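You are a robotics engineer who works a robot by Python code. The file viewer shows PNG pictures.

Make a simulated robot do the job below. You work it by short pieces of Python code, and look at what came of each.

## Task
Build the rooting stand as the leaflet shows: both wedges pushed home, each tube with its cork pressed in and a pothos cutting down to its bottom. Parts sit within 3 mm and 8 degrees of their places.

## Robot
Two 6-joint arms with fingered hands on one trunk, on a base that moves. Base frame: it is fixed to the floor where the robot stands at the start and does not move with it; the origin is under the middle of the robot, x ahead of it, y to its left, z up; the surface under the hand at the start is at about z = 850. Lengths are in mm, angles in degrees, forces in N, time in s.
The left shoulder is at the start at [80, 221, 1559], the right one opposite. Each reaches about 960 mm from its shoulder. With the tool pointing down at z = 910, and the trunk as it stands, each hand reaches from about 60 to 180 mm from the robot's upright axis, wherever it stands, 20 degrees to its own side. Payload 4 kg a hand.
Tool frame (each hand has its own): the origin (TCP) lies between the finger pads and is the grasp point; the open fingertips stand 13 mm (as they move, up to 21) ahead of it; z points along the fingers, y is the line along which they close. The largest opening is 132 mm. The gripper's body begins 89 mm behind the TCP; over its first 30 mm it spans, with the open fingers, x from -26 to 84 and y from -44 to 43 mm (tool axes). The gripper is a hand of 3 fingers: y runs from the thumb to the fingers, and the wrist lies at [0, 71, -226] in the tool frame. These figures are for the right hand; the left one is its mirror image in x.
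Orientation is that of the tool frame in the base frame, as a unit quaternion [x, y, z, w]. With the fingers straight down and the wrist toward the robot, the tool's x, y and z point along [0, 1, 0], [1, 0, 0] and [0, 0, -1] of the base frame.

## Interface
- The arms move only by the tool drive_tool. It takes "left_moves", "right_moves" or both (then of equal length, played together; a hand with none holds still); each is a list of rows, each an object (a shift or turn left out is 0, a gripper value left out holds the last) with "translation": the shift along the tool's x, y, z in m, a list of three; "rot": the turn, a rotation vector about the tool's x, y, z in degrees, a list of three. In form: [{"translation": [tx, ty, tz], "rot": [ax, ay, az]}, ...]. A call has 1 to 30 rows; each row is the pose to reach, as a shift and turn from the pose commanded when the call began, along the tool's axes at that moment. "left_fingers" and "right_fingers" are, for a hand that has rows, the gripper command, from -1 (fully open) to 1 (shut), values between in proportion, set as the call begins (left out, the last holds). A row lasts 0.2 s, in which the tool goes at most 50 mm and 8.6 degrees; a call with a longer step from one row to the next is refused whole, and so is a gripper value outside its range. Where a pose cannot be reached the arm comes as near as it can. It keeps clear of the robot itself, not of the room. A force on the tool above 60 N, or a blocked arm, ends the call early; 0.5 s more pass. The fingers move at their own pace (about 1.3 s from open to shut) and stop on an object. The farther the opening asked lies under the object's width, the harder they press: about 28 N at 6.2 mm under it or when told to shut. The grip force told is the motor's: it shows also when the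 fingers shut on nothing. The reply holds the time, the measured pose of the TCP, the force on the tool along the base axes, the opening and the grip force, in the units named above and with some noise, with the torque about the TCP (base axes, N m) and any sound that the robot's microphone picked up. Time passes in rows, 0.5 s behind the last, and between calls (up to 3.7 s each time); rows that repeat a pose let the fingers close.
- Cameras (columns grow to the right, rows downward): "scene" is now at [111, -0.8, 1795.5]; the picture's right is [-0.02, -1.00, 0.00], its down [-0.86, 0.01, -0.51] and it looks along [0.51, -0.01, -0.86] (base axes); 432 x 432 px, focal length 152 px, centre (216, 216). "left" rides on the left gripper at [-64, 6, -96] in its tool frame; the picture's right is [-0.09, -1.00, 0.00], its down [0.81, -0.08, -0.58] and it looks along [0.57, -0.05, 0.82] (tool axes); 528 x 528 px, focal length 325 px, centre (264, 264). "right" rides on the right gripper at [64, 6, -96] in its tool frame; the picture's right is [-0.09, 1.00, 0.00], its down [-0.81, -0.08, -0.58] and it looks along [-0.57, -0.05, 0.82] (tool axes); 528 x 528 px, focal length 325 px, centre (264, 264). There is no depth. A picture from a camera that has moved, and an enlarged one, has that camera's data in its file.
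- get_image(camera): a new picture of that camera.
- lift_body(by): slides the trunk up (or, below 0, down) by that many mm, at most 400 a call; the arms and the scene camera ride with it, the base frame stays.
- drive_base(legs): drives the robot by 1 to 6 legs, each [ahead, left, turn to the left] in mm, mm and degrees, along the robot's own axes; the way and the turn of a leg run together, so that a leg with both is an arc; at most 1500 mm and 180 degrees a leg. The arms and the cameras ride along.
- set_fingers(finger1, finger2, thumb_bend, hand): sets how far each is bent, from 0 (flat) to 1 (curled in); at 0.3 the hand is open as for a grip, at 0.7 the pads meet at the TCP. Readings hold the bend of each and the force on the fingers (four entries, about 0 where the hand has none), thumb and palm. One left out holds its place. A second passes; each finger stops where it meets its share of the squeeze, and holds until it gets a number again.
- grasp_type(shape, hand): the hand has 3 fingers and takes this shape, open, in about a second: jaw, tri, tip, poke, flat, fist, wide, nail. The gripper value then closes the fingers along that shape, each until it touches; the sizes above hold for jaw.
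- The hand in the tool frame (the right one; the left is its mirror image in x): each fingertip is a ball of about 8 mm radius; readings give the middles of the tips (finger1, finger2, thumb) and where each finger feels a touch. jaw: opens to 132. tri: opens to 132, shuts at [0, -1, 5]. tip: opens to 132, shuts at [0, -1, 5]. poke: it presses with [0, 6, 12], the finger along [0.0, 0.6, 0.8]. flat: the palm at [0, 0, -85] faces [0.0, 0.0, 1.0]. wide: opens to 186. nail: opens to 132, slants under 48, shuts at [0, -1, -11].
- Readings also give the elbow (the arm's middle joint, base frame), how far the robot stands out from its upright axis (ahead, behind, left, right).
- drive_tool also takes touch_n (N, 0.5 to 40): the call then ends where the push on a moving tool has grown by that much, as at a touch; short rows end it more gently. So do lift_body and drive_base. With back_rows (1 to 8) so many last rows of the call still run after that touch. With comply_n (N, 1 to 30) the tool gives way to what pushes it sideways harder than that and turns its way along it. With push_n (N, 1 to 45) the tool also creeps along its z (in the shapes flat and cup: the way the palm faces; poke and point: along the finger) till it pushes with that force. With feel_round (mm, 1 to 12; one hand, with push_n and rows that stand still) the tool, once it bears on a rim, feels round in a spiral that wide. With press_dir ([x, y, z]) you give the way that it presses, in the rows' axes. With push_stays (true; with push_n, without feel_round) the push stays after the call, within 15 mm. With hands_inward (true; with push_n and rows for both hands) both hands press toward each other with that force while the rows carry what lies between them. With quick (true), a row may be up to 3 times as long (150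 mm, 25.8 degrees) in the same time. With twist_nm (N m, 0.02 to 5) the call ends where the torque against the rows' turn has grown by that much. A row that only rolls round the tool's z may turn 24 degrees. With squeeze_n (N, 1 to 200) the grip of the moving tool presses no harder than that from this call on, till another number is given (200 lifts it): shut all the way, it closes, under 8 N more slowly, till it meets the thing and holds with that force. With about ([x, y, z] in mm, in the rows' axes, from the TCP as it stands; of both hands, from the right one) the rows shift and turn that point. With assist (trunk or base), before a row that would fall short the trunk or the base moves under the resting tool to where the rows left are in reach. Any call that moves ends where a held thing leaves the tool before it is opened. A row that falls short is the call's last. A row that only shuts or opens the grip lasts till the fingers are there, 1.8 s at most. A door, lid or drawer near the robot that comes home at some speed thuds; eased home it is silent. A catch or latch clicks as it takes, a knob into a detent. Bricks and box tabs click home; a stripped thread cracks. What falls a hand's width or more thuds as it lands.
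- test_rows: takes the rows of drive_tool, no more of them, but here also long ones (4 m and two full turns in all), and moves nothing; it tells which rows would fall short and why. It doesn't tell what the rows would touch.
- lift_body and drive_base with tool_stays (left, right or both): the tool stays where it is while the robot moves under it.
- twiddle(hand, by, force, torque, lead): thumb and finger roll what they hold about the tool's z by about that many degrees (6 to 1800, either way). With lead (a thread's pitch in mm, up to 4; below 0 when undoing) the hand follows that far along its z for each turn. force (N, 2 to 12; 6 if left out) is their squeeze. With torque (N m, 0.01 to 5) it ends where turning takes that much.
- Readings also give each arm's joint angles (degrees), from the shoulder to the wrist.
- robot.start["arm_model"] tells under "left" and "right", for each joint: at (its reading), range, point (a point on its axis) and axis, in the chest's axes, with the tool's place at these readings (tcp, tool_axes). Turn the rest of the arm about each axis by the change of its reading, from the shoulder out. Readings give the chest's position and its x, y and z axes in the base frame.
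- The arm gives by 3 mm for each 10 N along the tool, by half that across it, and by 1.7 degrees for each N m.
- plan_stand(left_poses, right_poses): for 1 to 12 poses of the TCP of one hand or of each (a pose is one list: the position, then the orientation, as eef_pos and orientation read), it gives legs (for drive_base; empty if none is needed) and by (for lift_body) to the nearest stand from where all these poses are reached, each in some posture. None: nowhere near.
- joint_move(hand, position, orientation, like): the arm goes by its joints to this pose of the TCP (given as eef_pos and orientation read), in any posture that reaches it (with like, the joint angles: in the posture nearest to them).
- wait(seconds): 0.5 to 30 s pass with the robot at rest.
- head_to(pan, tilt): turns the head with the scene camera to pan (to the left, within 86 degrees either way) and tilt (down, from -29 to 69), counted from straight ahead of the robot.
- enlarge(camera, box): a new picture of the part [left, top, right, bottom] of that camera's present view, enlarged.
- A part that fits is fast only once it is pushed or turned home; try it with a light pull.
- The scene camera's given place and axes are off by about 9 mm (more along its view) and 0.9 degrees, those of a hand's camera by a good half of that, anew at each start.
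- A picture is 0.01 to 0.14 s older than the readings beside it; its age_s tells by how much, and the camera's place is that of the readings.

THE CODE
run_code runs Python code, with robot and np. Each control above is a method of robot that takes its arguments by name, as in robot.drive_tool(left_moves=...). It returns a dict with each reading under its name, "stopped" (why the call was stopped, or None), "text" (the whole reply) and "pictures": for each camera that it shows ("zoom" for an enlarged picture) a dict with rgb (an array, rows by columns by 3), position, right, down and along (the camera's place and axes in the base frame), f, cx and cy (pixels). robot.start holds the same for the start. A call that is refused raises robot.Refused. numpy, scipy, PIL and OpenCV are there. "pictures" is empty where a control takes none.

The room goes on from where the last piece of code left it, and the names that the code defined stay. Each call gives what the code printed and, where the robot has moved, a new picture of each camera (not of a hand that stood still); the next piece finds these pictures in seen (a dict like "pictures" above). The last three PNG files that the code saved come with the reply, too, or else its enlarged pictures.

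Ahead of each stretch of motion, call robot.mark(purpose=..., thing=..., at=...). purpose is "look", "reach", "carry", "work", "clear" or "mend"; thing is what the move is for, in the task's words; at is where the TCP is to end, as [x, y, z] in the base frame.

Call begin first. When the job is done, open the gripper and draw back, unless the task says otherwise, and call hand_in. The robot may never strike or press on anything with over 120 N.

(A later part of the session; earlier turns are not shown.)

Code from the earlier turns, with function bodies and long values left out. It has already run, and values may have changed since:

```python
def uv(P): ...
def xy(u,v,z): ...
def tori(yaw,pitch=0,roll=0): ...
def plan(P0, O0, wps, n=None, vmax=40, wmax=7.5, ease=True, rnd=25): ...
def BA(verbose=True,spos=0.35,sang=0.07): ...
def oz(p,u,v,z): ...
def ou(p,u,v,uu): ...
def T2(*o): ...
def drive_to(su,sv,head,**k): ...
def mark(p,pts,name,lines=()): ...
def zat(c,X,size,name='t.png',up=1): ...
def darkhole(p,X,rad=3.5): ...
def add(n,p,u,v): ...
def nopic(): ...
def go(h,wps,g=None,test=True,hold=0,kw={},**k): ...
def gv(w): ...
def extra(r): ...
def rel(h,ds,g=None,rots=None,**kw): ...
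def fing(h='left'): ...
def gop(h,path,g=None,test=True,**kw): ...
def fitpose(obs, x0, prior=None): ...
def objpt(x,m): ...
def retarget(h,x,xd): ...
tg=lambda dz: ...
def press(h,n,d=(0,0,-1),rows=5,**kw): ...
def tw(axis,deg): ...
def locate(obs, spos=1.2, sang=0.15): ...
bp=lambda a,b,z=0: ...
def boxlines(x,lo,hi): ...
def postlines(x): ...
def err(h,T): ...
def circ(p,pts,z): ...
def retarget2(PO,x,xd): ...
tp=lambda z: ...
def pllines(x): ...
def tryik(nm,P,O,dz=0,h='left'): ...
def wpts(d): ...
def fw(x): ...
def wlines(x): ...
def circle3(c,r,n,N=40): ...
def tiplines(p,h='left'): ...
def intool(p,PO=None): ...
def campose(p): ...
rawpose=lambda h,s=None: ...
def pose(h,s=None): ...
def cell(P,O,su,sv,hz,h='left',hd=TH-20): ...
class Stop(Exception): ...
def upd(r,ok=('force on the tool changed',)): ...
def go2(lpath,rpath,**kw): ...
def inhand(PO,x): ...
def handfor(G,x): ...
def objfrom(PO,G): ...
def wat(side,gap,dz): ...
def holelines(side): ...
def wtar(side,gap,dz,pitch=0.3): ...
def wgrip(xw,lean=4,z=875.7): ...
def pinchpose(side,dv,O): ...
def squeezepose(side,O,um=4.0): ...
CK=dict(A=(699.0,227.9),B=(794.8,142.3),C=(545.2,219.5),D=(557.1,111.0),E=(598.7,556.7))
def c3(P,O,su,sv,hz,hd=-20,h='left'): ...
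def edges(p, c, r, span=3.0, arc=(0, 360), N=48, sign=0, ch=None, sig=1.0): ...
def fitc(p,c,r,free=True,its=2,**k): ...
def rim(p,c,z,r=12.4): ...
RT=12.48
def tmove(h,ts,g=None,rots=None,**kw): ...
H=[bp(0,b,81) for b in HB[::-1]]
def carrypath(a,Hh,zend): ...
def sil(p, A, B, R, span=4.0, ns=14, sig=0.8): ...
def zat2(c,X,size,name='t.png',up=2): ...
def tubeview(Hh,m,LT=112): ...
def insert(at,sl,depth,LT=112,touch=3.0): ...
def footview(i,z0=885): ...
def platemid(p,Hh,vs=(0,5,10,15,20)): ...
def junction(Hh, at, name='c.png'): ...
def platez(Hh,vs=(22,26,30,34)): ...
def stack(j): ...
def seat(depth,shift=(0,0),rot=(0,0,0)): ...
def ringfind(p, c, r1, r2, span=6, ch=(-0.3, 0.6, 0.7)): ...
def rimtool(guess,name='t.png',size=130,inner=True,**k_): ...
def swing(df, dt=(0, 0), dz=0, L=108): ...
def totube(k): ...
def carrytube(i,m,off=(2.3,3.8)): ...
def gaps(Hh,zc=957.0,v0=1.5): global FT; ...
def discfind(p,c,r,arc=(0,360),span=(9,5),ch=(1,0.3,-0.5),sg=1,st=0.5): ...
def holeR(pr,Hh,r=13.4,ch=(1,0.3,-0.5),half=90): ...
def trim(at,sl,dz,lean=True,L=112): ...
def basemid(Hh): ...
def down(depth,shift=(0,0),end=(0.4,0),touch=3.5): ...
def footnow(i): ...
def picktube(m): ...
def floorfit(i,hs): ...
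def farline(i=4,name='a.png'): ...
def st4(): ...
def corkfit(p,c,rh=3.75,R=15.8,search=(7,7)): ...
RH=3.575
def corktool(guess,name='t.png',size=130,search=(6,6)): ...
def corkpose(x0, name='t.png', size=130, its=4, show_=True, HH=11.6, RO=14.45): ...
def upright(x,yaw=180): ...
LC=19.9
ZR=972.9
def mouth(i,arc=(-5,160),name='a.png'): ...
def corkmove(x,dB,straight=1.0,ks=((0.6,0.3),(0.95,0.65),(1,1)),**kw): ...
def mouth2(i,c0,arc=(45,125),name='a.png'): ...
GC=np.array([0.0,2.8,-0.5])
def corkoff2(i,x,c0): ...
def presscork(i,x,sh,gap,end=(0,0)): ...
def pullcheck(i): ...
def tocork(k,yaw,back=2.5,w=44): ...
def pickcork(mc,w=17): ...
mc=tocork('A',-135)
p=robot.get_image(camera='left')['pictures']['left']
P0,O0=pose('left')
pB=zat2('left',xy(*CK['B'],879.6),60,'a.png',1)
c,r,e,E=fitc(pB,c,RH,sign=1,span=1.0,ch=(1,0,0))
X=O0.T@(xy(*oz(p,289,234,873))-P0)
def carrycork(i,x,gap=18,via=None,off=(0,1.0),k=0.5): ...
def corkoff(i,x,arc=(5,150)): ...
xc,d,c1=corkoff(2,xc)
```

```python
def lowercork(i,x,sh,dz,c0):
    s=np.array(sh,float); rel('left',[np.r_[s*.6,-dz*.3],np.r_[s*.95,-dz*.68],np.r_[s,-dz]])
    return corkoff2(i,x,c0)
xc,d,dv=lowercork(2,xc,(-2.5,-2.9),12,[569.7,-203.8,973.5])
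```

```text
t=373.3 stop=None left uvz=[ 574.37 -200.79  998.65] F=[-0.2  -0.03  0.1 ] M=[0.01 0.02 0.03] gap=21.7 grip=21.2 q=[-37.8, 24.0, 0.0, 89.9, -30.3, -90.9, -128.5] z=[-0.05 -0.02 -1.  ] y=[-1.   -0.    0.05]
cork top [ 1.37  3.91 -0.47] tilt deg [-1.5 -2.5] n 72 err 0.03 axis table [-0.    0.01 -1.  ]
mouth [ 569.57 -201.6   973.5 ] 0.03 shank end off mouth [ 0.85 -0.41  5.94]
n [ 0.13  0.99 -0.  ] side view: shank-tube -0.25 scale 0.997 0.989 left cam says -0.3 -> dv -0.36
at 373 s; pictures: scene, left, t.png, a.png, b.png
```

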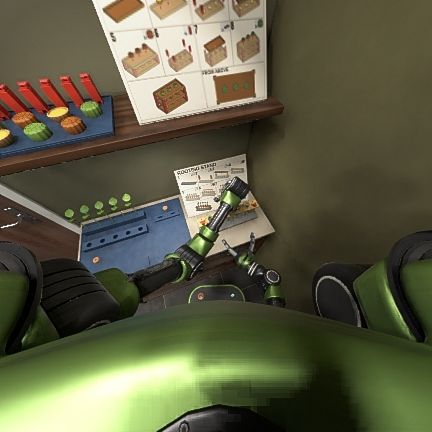

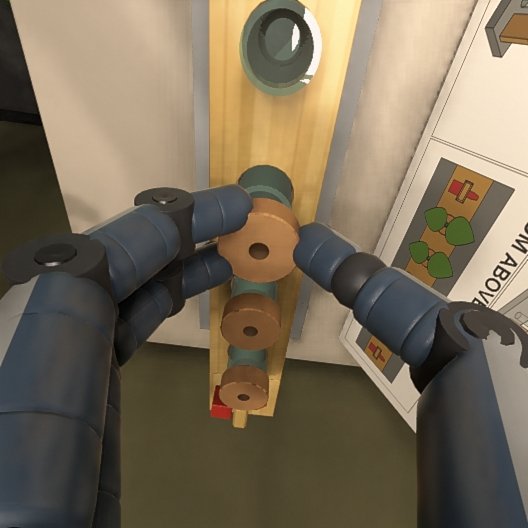

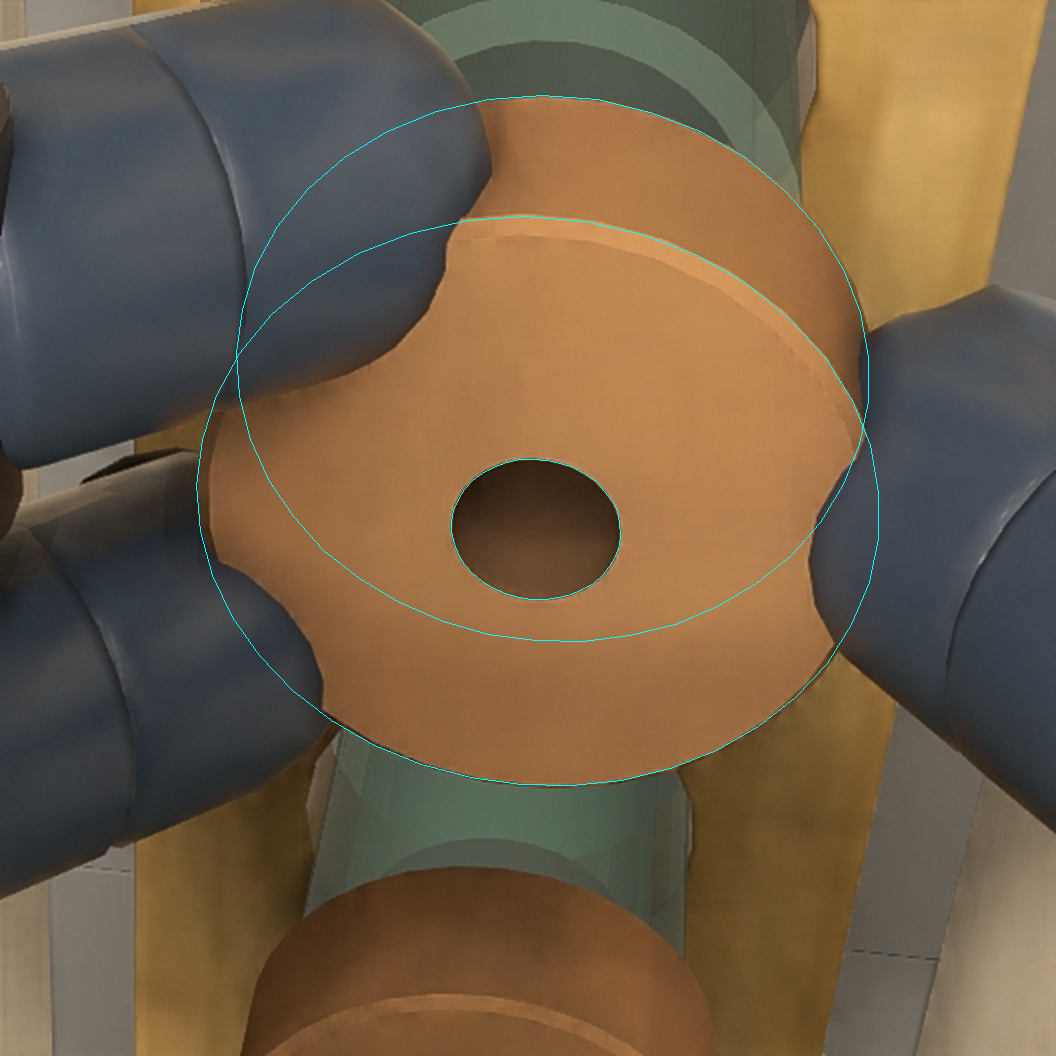

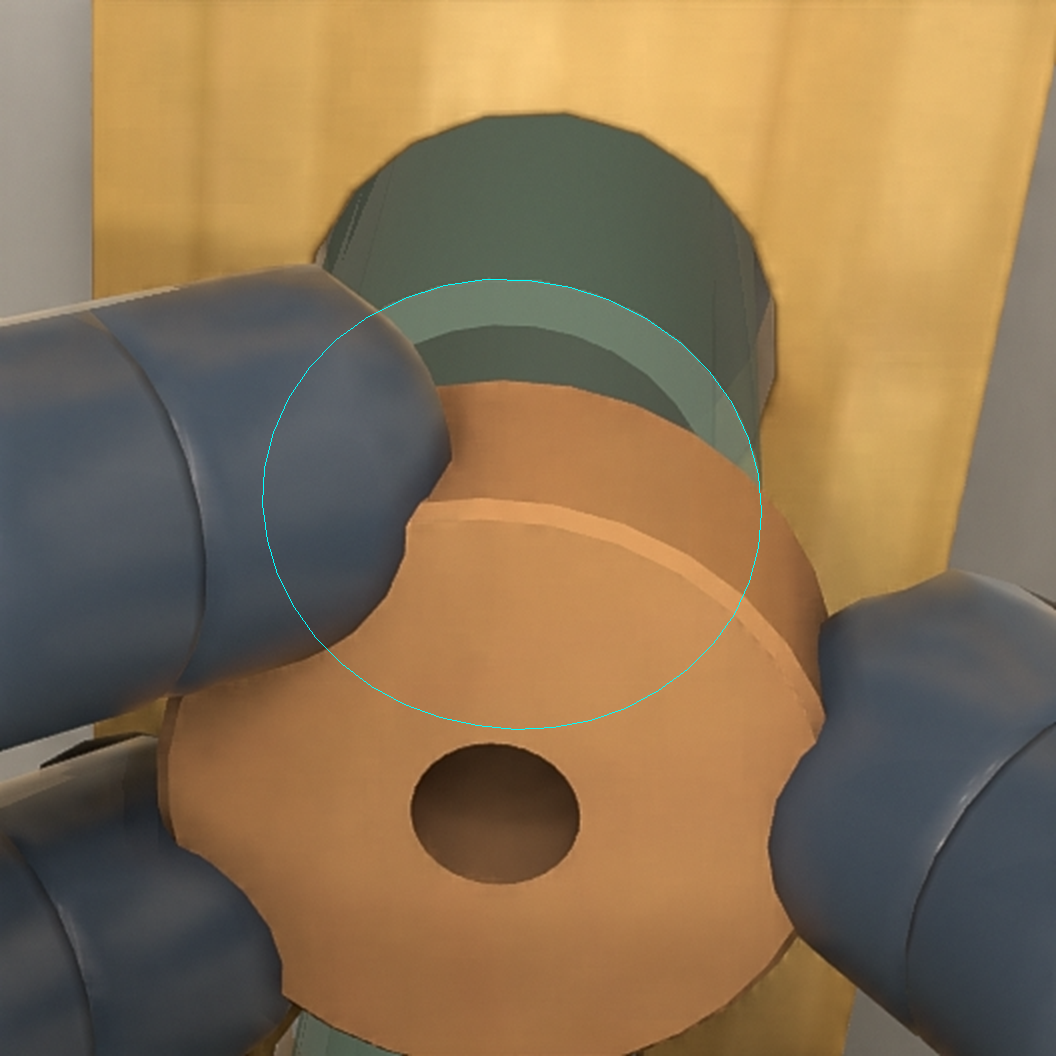

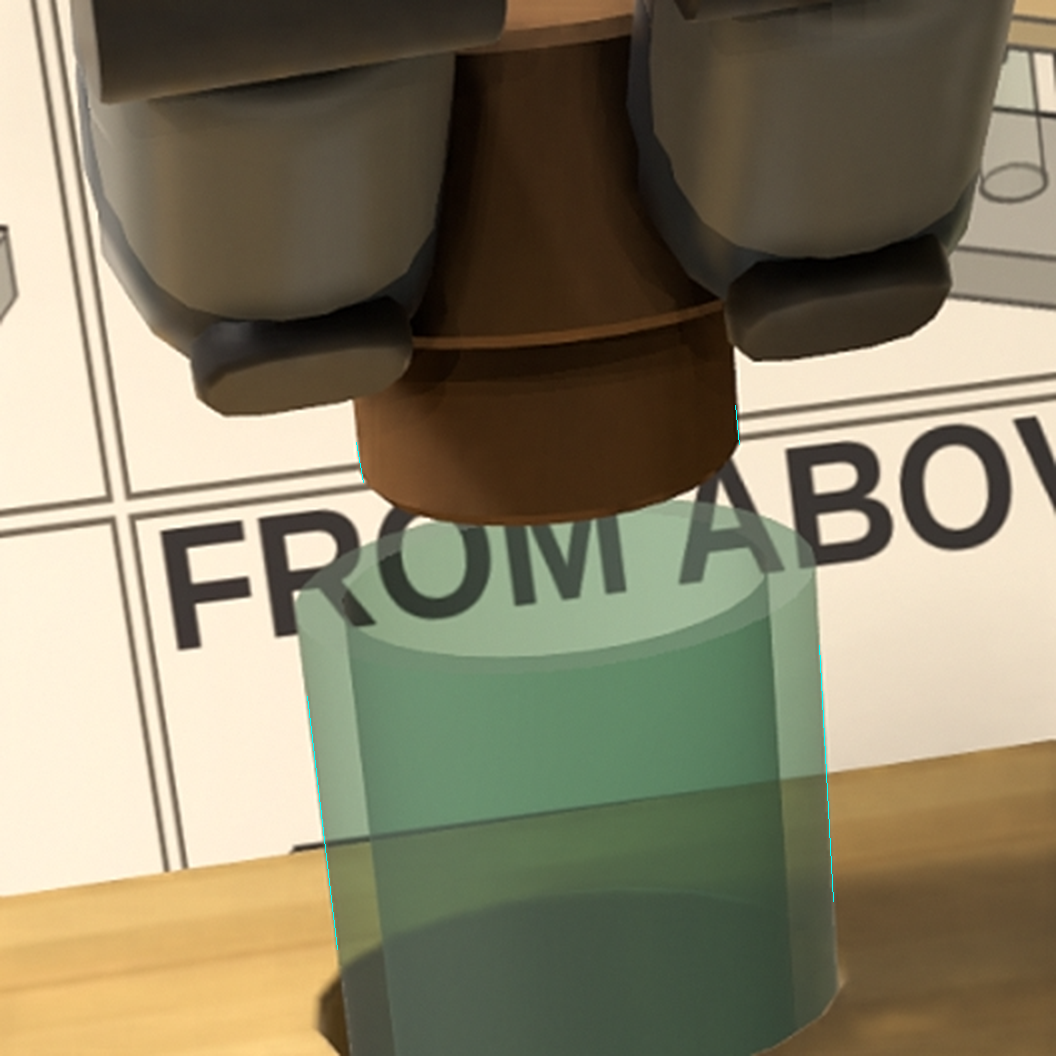

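```python
ok=presscork(2,xc,(-0.7,0.3),5.9,(0,0.1)); print(ok)
if ok: pullcheck(2)
```

```text
t=374.9 stop=None left uvz=[ 573.9  -200.29  985.54] F=[0.05 0.41 4.7 ] M=[-0.03  0.06 -0.01] gap=22.2 grip=22.0 q=[-37.8, 23.3, 0.0, 88.6, -30.3, -89.1, -127.3] z=[-0.05 -0.02 -1.  ] y=[-1.   -0.    0.05]
  > heard: snap
[[-12.1, 13.9, 4.1], [11.6, 18.4, 4.6], [-1.1, -16.0, 2.6]] [9.3, 13.3, 0.0, 0.1, 19.1, 0.0] {'left_touch': [[-8.2, 11.6, 5.0], [7.8, 13.9, 4.4], [0.3, -10.9, 2.5]]}
True
t=375.7 stop=None left uvz=[ 573.58 -201.79  985.66] F=[-0.11  0.09 -1.  ] M=[ 0.02 -0.01  0.  ] gap=22.2 grip=22.5 q=[-37.9, 23.4, 0.0, 88.8, -30.4, -89.5, -127.5] z=[-0.05 -0.02 -1.  ] y=[-1.    0.    0.05]
[[-12.1, 13.9, 4.1], [11.6, 18.4, 4.6], [0.0, -17.4, 2.9]] [9.0, 13.7, 0.0, 0.1, 18.8, 0.0] {'left_touch': [[-8.7, 11.9, 5.1], [8.1, 13.4, 4.7], [0.4, -10.5, 3.6]]}
at 376 s; pictures: scene, left, a.png, c.png
```

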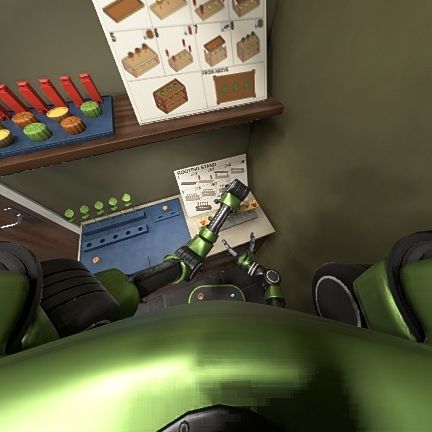

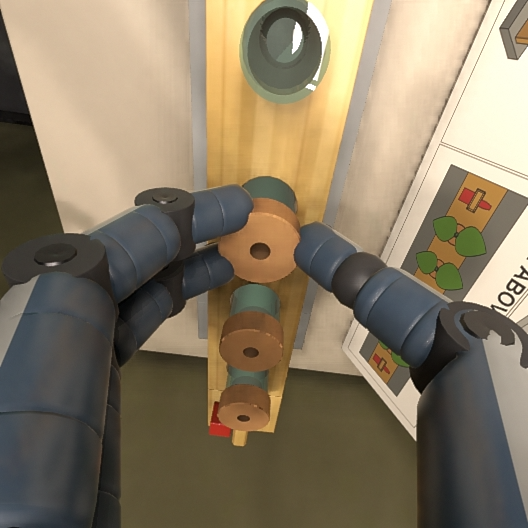

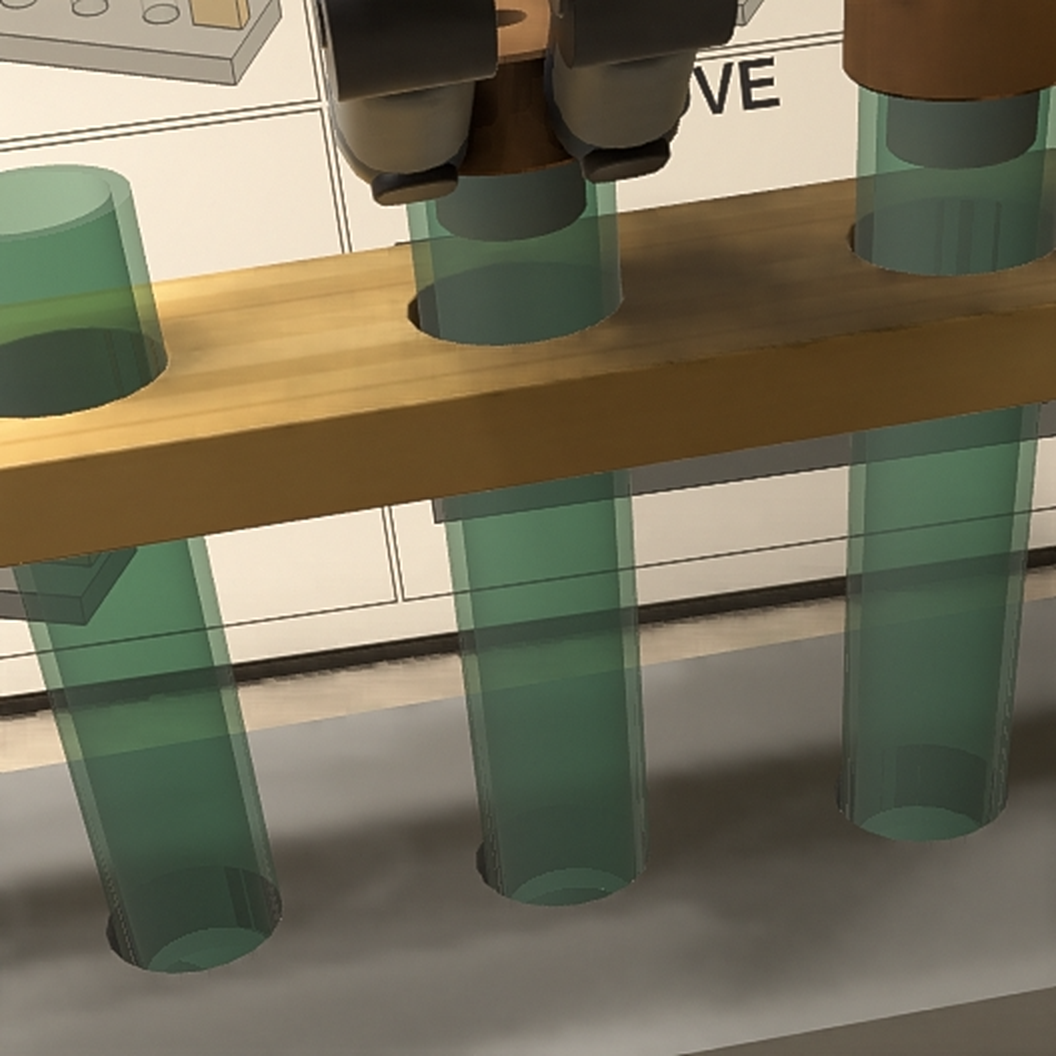

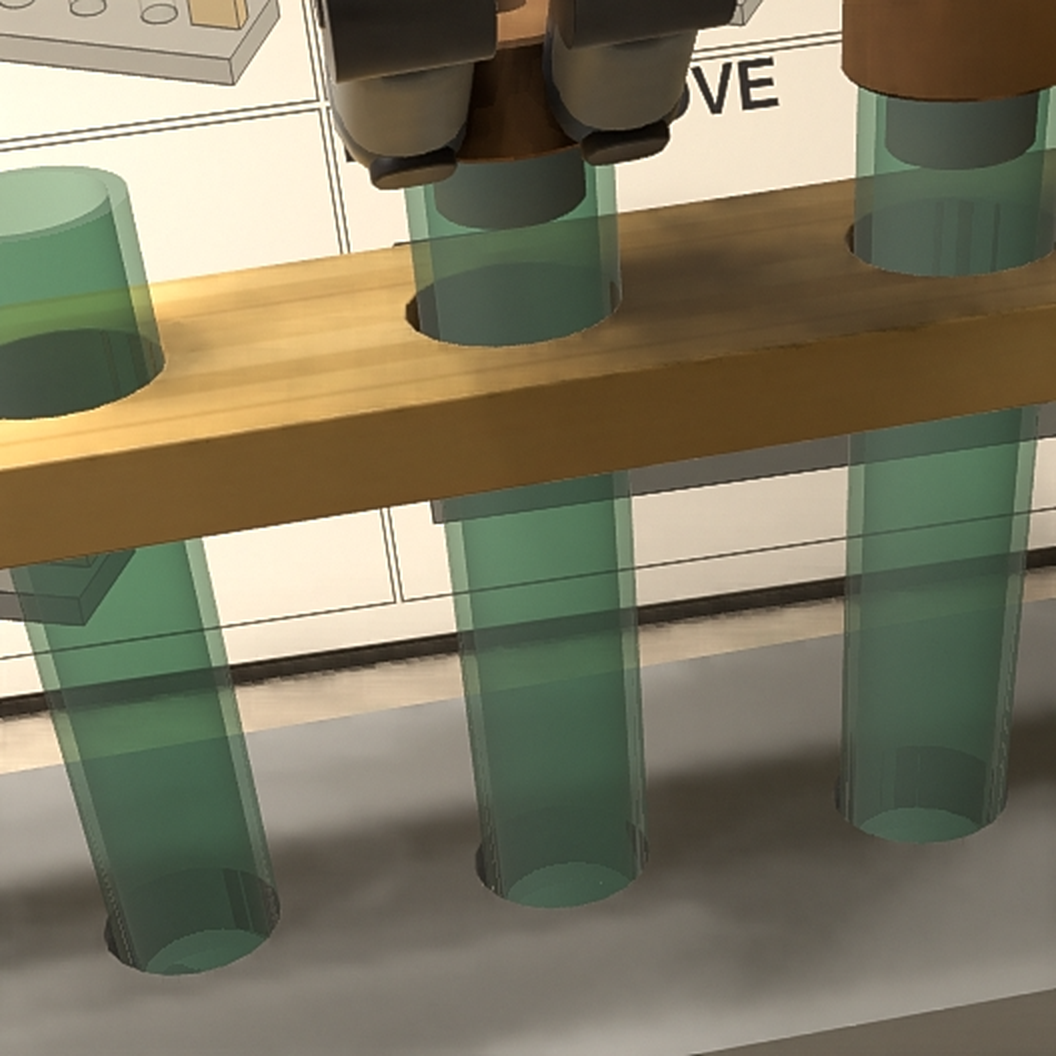

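```python
CK['B']=(794.75,141.5)
mc=tocork('B',-100,back=2.2,w=42)
p=robot.get_image(camera='left')['pictures']['left']; p['cam']='left'; P0,O0=pose('left')
print((O0.T@(xy(761.5,115,873)-P0)).round(1))
```

```text
t=376.5 stop=None left uvz=[ 575.22 -201.22  984.77] F=[ 0.01 -0.1  -0.2 ] M=[0.01 0.01 0.  ] gap=22.2 grip=21.5 q=[-37.8, 23.4, 0.0, 88.5, -30.3, -89.2, -127.5] z=[-0.05 -0.02 -1.  ] y=[-1.   -0.    0.05]
t=377.8 stop=None left uvz=[ 575.12 -201.15  984.69] F=[ 0.57 -0.53 -0.4 ] M=[-0.01  0.01 -0.02] gap=41.8 grip=0.0 q=[-37.8, 23.4, 0.0, 88.5, -30.3, -89.2, -127.4] z=[-0.05 -0.02 -1.  ] y=[-1.   -0.    0.05]
t=381.7 stop=None left uvz=[793.44 142.29 913.05] F=[ 0.42 -0.15 -0.2 ] M=[ 0.02 -0.02  0.03] gap=42.5 grip=0.1 q=[2.9, 30.5, 0.0, 64.7, -40.1, -98.8, -87.9] z=[-0.01 -0.   -1.  ] y=[-0.17 -0.99  0.  ]
[ 1.55  0.35 32.94] [794.72 141.66 880.1 ] 0.01
[-26.6  32.3  40.2]
at 382 s; pictures: scene, left, t.png
```

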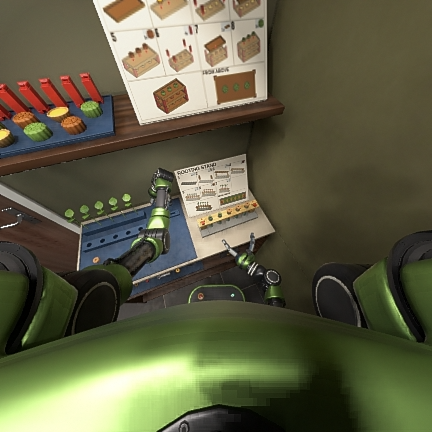

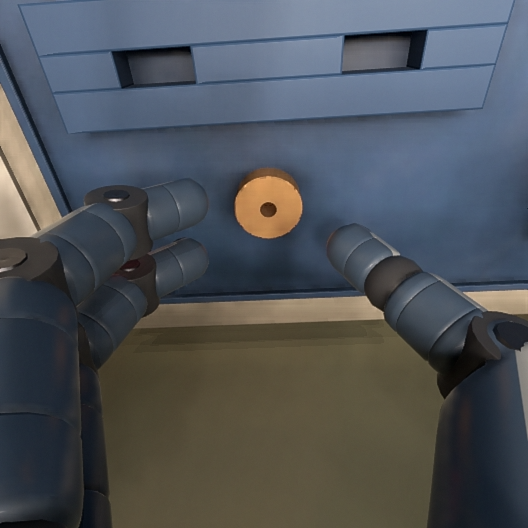

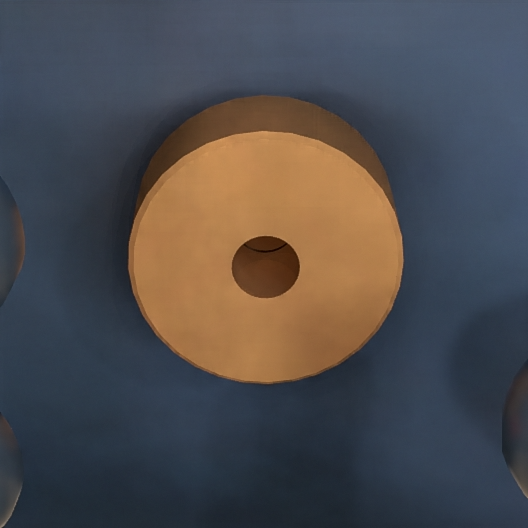

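```python
xc=pickcork(mc,w=17.5)
```

```text
t=382.9 stop=None left uvz=[796.35 144.89 881.52] F=[-1.01  0.77 -0.2 ] M=[-0.03  0.04  0.03] gap=42.5 grip=0.0 q=[3.2, 31.4, 0.0, 57.7, -39.7, -93.9, -84.2] z=[-0.01  0.   -1.  ] y=[-0.17 -0.99  0.  ]
[-0.91  3.67 -0.13] [794.82 141.43 881.66] 0.01
t=384.4 stop=None left uvz=[796.41 144.84 881.56] F=[ 0.81 -0.8   0.  ] M=[-0.02 -0.04  0.01] gap=22.4 grip=16.5 q=[3.3, 31.4, 0.0, 57.7, -39.7, -93.9, -84.2] z=[-0.01 -0.   -1.  ] y=[-0.17 -0.99  0.  ]
[[-12.0, 19.0, 5.4], [12.2, 16.3, 4.5], [-0.3, -17.2, 1.9]] [9.3, 7.3, 0.1, 0.0, 14.3, 0.1] {'left_touch': [[-10.5, 14.1, 4.5], [7.4, 11.9, 4.1], [-1.6, -11.1, 3.5]]}
cork top [-3.28  3.29 -1.4 ] tilt deg [ 2.  -3.9] n 72 err 0.019 axis table [ 0.04  0.06 -1.  ]
at 384 s; pictures: scene, left, t.png
```

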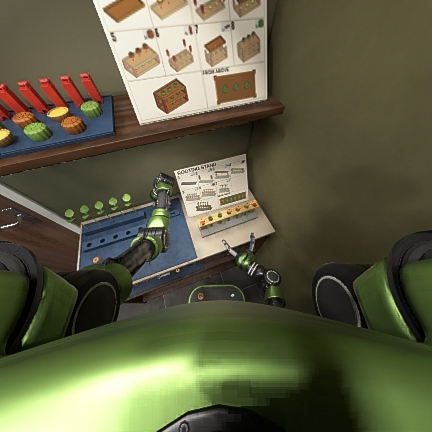

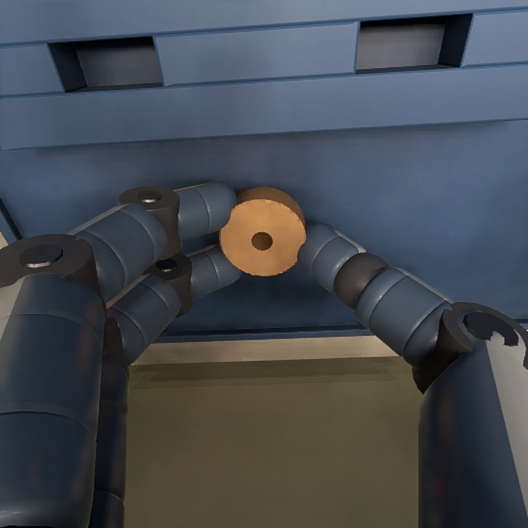

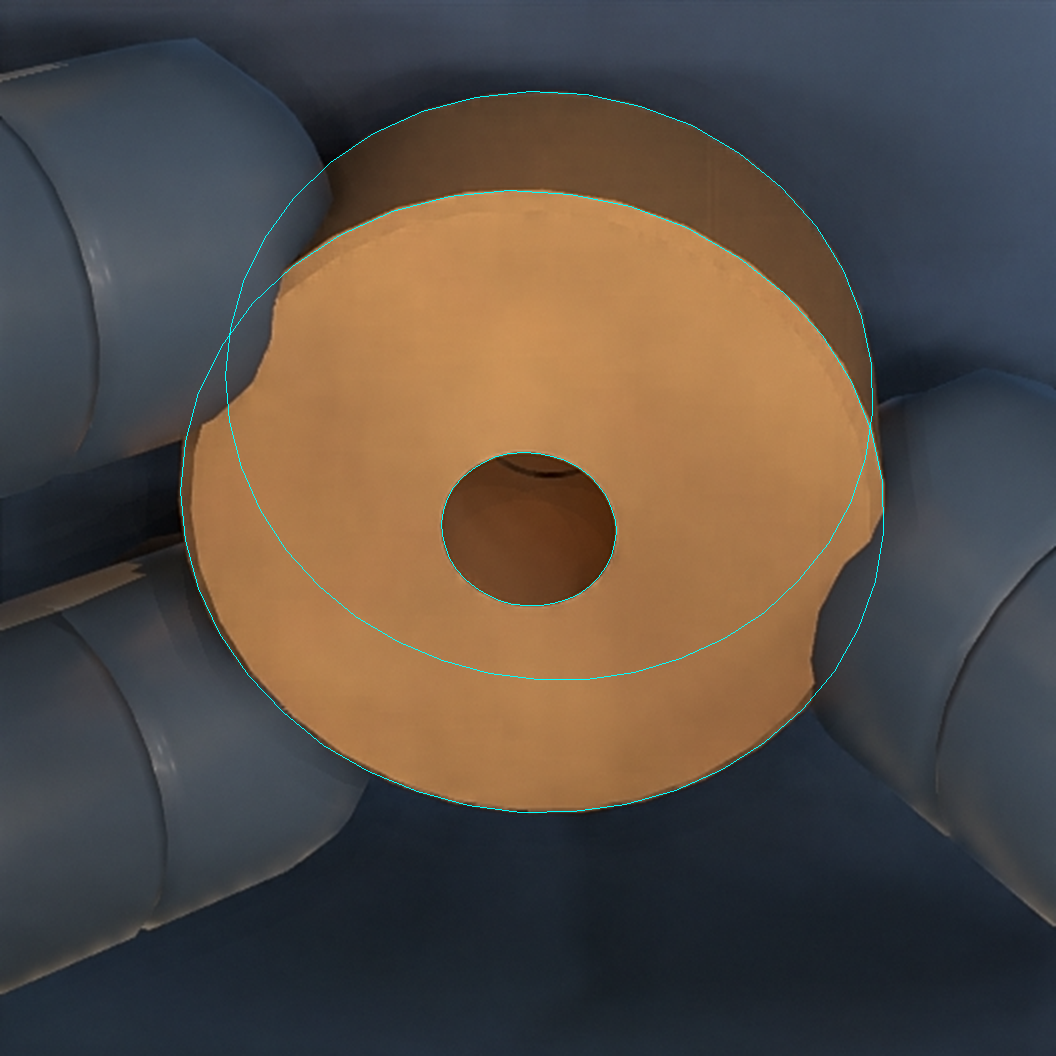

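```python
def corkoff0(i,x):
    return corkoff2(i,x,[H[i][0],H[i][1],973.5])
xc=carrycork(3,xc,via=[(xy(720,115,985),tori(-125))],off=(-0.5,0))
xc,d,dv=corkoff0(3,xc)
```

```text
t=388.9 stop=None left uvz=[ 570.9  -151.39 1010.5 ] F=[-0.61  0.02 -0.2 ] M=[-0.02 -0.01 -0.01] gap=21.8 grip=13.5 q=[-35.7, 18.9, 0.0, 99.7, -31.5, -94.3, -133.8] z=[-0.03  0.02 -1.  ] y=[-1.   -0.    0.03]
[[-12.0, 19.0, 5.4], [12.2, 16.3, 4.5], [-0.5, -17.6, 3.3]] [8.4, 4.7, 0.0, 0.1, 11.2, 0.1] {'left_touch': [[-10.5, 14.0, 4.0], [8.2, 11.1, 4.9], [-2.4, -12.9, 3.2]]}
cork top [-3.07  2.54 -0.97] tilt deg [ 0.4 -0.5] n 72 err 0.035 axis table [-0.02  0.01 -1.  ]
mouth [ 569.1  -147.09  973.5 ] 0.02 shank end off mouth [-1.12 -1.1  18.19]
n [-0.08  1.    0.  ] side view: shank-tube -1.05 scale 1.004 1.004 left cam says -1.0 -> dv -1.14
at 389 s; pictures: scene, left, t.png, a.png, b.png
```

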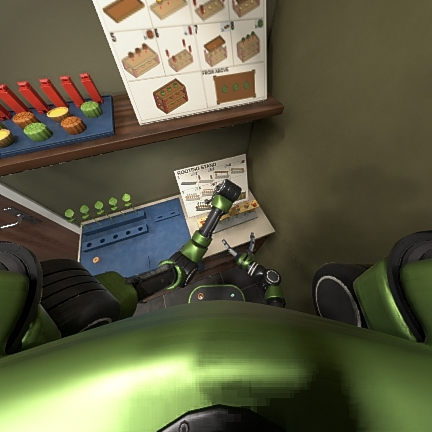

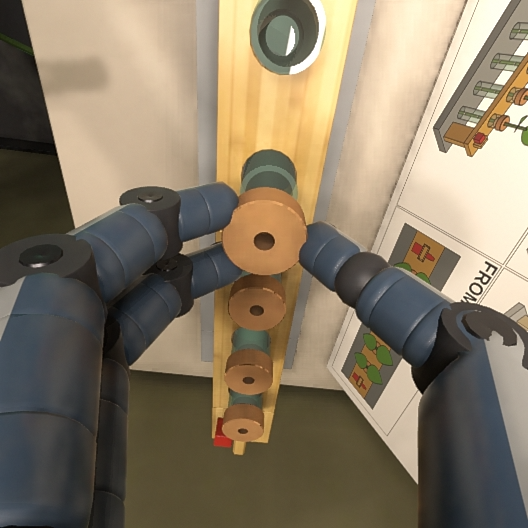

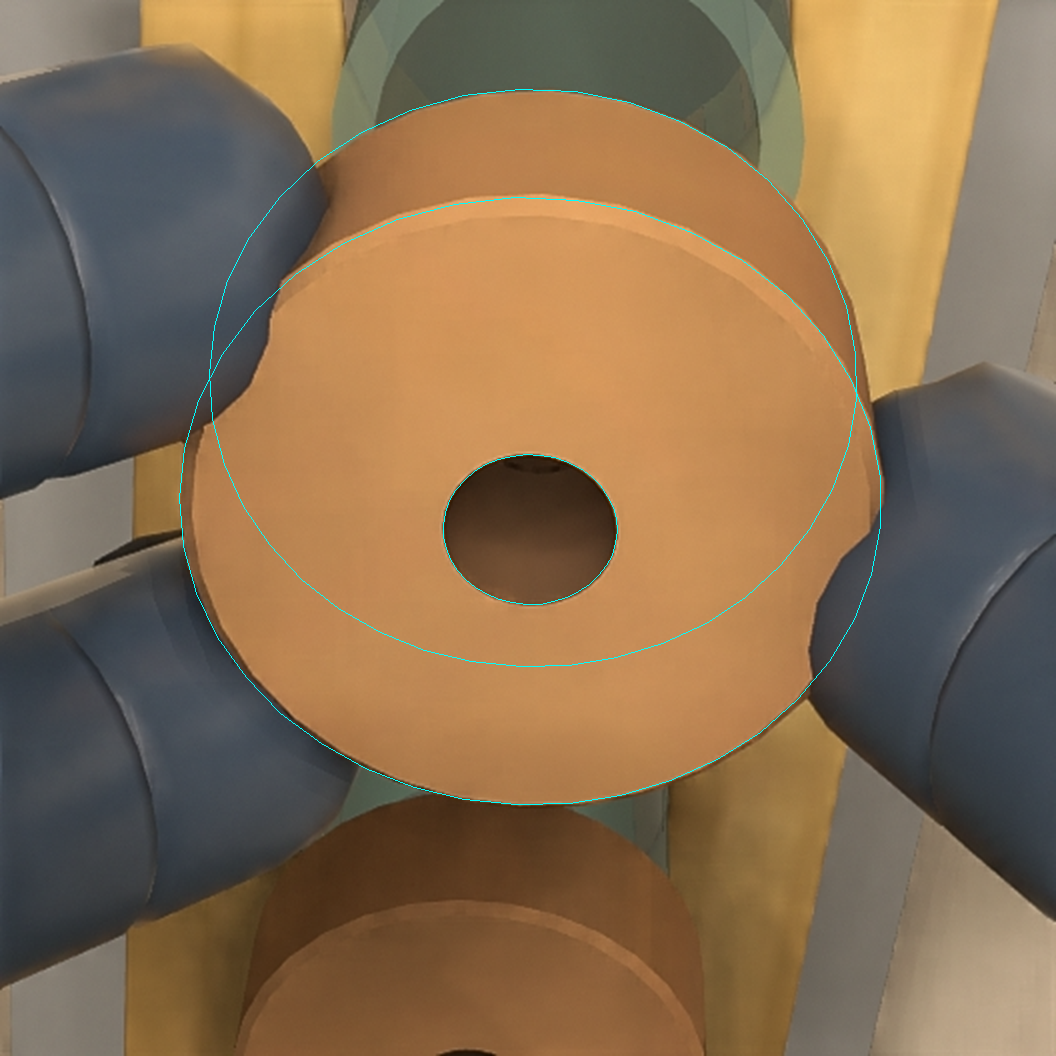

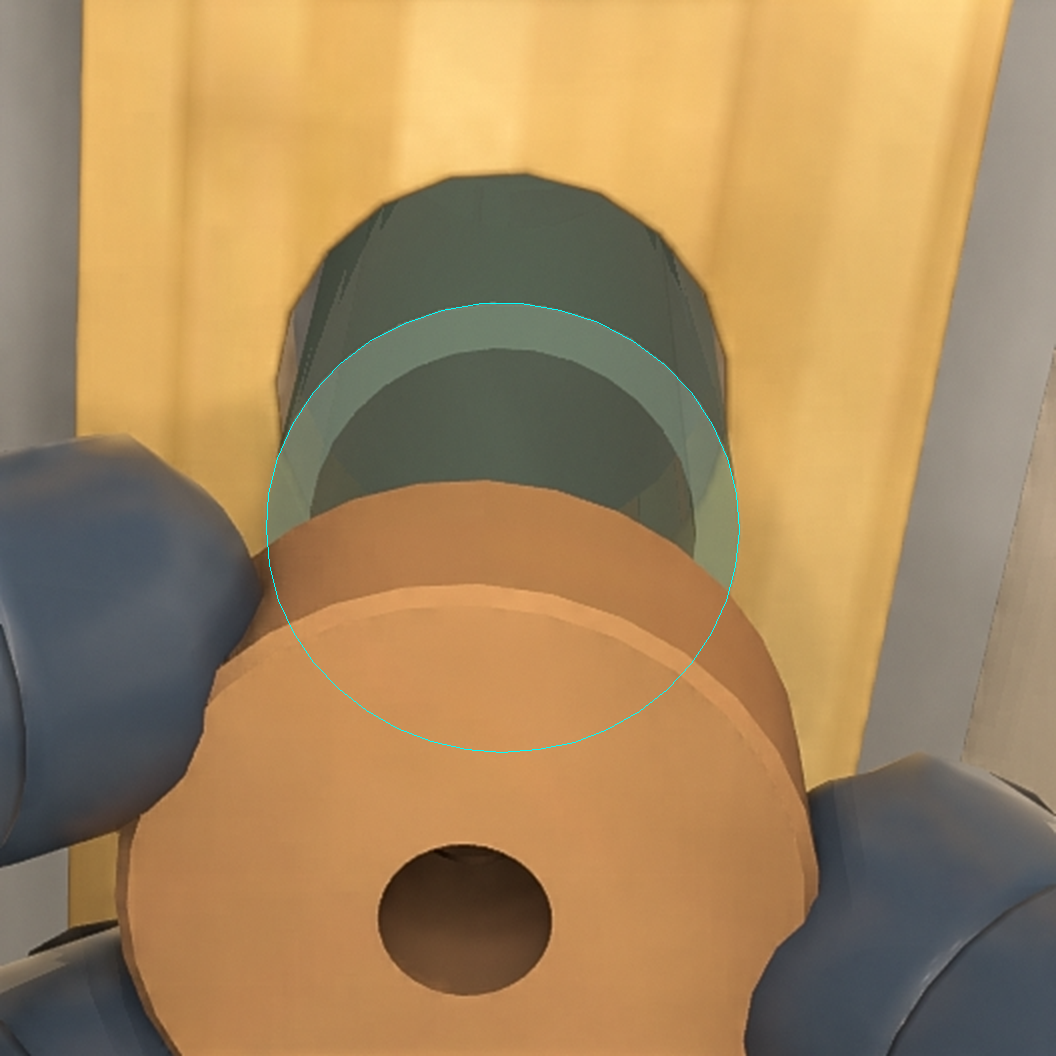

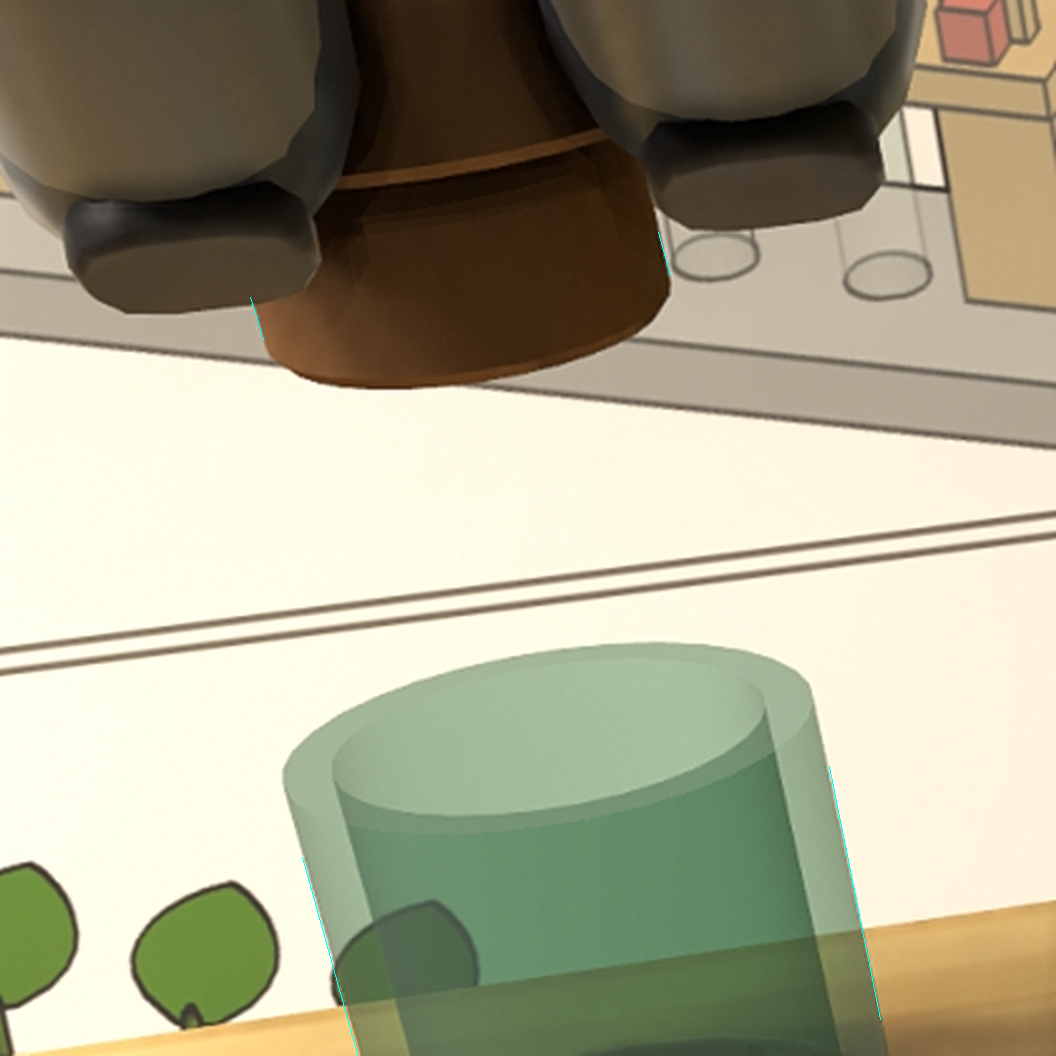

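```python
xc,d,dv=lowercork(3,xc,(0.8,0.9),13,[569.3,-147,973.5])
if np.hypot(d[0],dv)<1.3:
    ok=presscork(3,xc,(-d[0]*0.8,-dv*0.8),d[2]); print(ok)
    if ok: pullcheck(3)
```

```text
t=389.9 stop=None left uvz=[ 571.66 -149.37  997.28] F=[-0.47 -0.26  0.1 ] M=[-0.02 -0.    0.03] gap=21.8 grip=13.1 q=[-35.6, 18.0, 0.0, 98.6, -31.4, -92.6, -132.8] z=[-0.03  0.02 -1.  ] y=[-1.   -0.    0.03]
cork top [-3.12  2.54 -1.04] tilt deg [ 0.5 -0.6] n 72 err 0.03 axis table [-0.02  0.01 -1.  ]
mouth [ 569.92 -146.67  973.5 ] 0.01 shank end off mouth [-1.1   0.55  5.04]
n [-0.08  1.    0.  ] side view: shank-tube 0.35 scale 1.004 1.004 left cam says 0.64 -> dv 0.26
t=391.5 stop=None left uvz=[ 573.83 -148.3   984.9 ] F=[-0.05 -0.41  3.9 ] M=[0.01 0.04 0.01] gap=22.1 grip=20.9 q=[-35.4, 17.3, 0.0, 97.2, -31.3, -90.7, -131.8] z=[-0.03  0.02 -1.  ] y=[-1.   -0.    0.03]
  > heard: snap
[[-11.5, 19.5, 4.7], [12.0, 15.2, 4.4], [-0.5, -17.6, 3.3]] [11.7, 7.7, 0.0, 0.0, 16.8, 0.0] {'left_touch': [[-10.3, 13.9, 5.1], [8.5, 10.9, 4.0], [-1.7, -12.4, 3.0]]}
True
t=392.6 stop=None left uvz=[ 572.74 -147.42  985.4 ] F=[-0.34 -0.45 -1.  ] M=[-0.   -0.04 -0.01] gap=21.8 grip=13.2 q=[-35.4, 17.3, 0.0, 97.5, -31.3, -91.0, -132.0] z=[-0.03  0.02 -1.  ] y=[-1.   -0.    0.03]
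[[-11.5, 19.5, 4.7], [11.7, 14.6, 4.9], [-0.5, -17.6, 3.3]] [8.7, 5.1, 0.1, 0.0, 11.8, 0.0] {'left_touch': [[-9.6, 12.8, 4.1], [8.3, 11.0, 4.7], [-2.4, -12.2, 3.5]]}
at 393 s; pictures: scene, left, b.png, a.png, c.png
```

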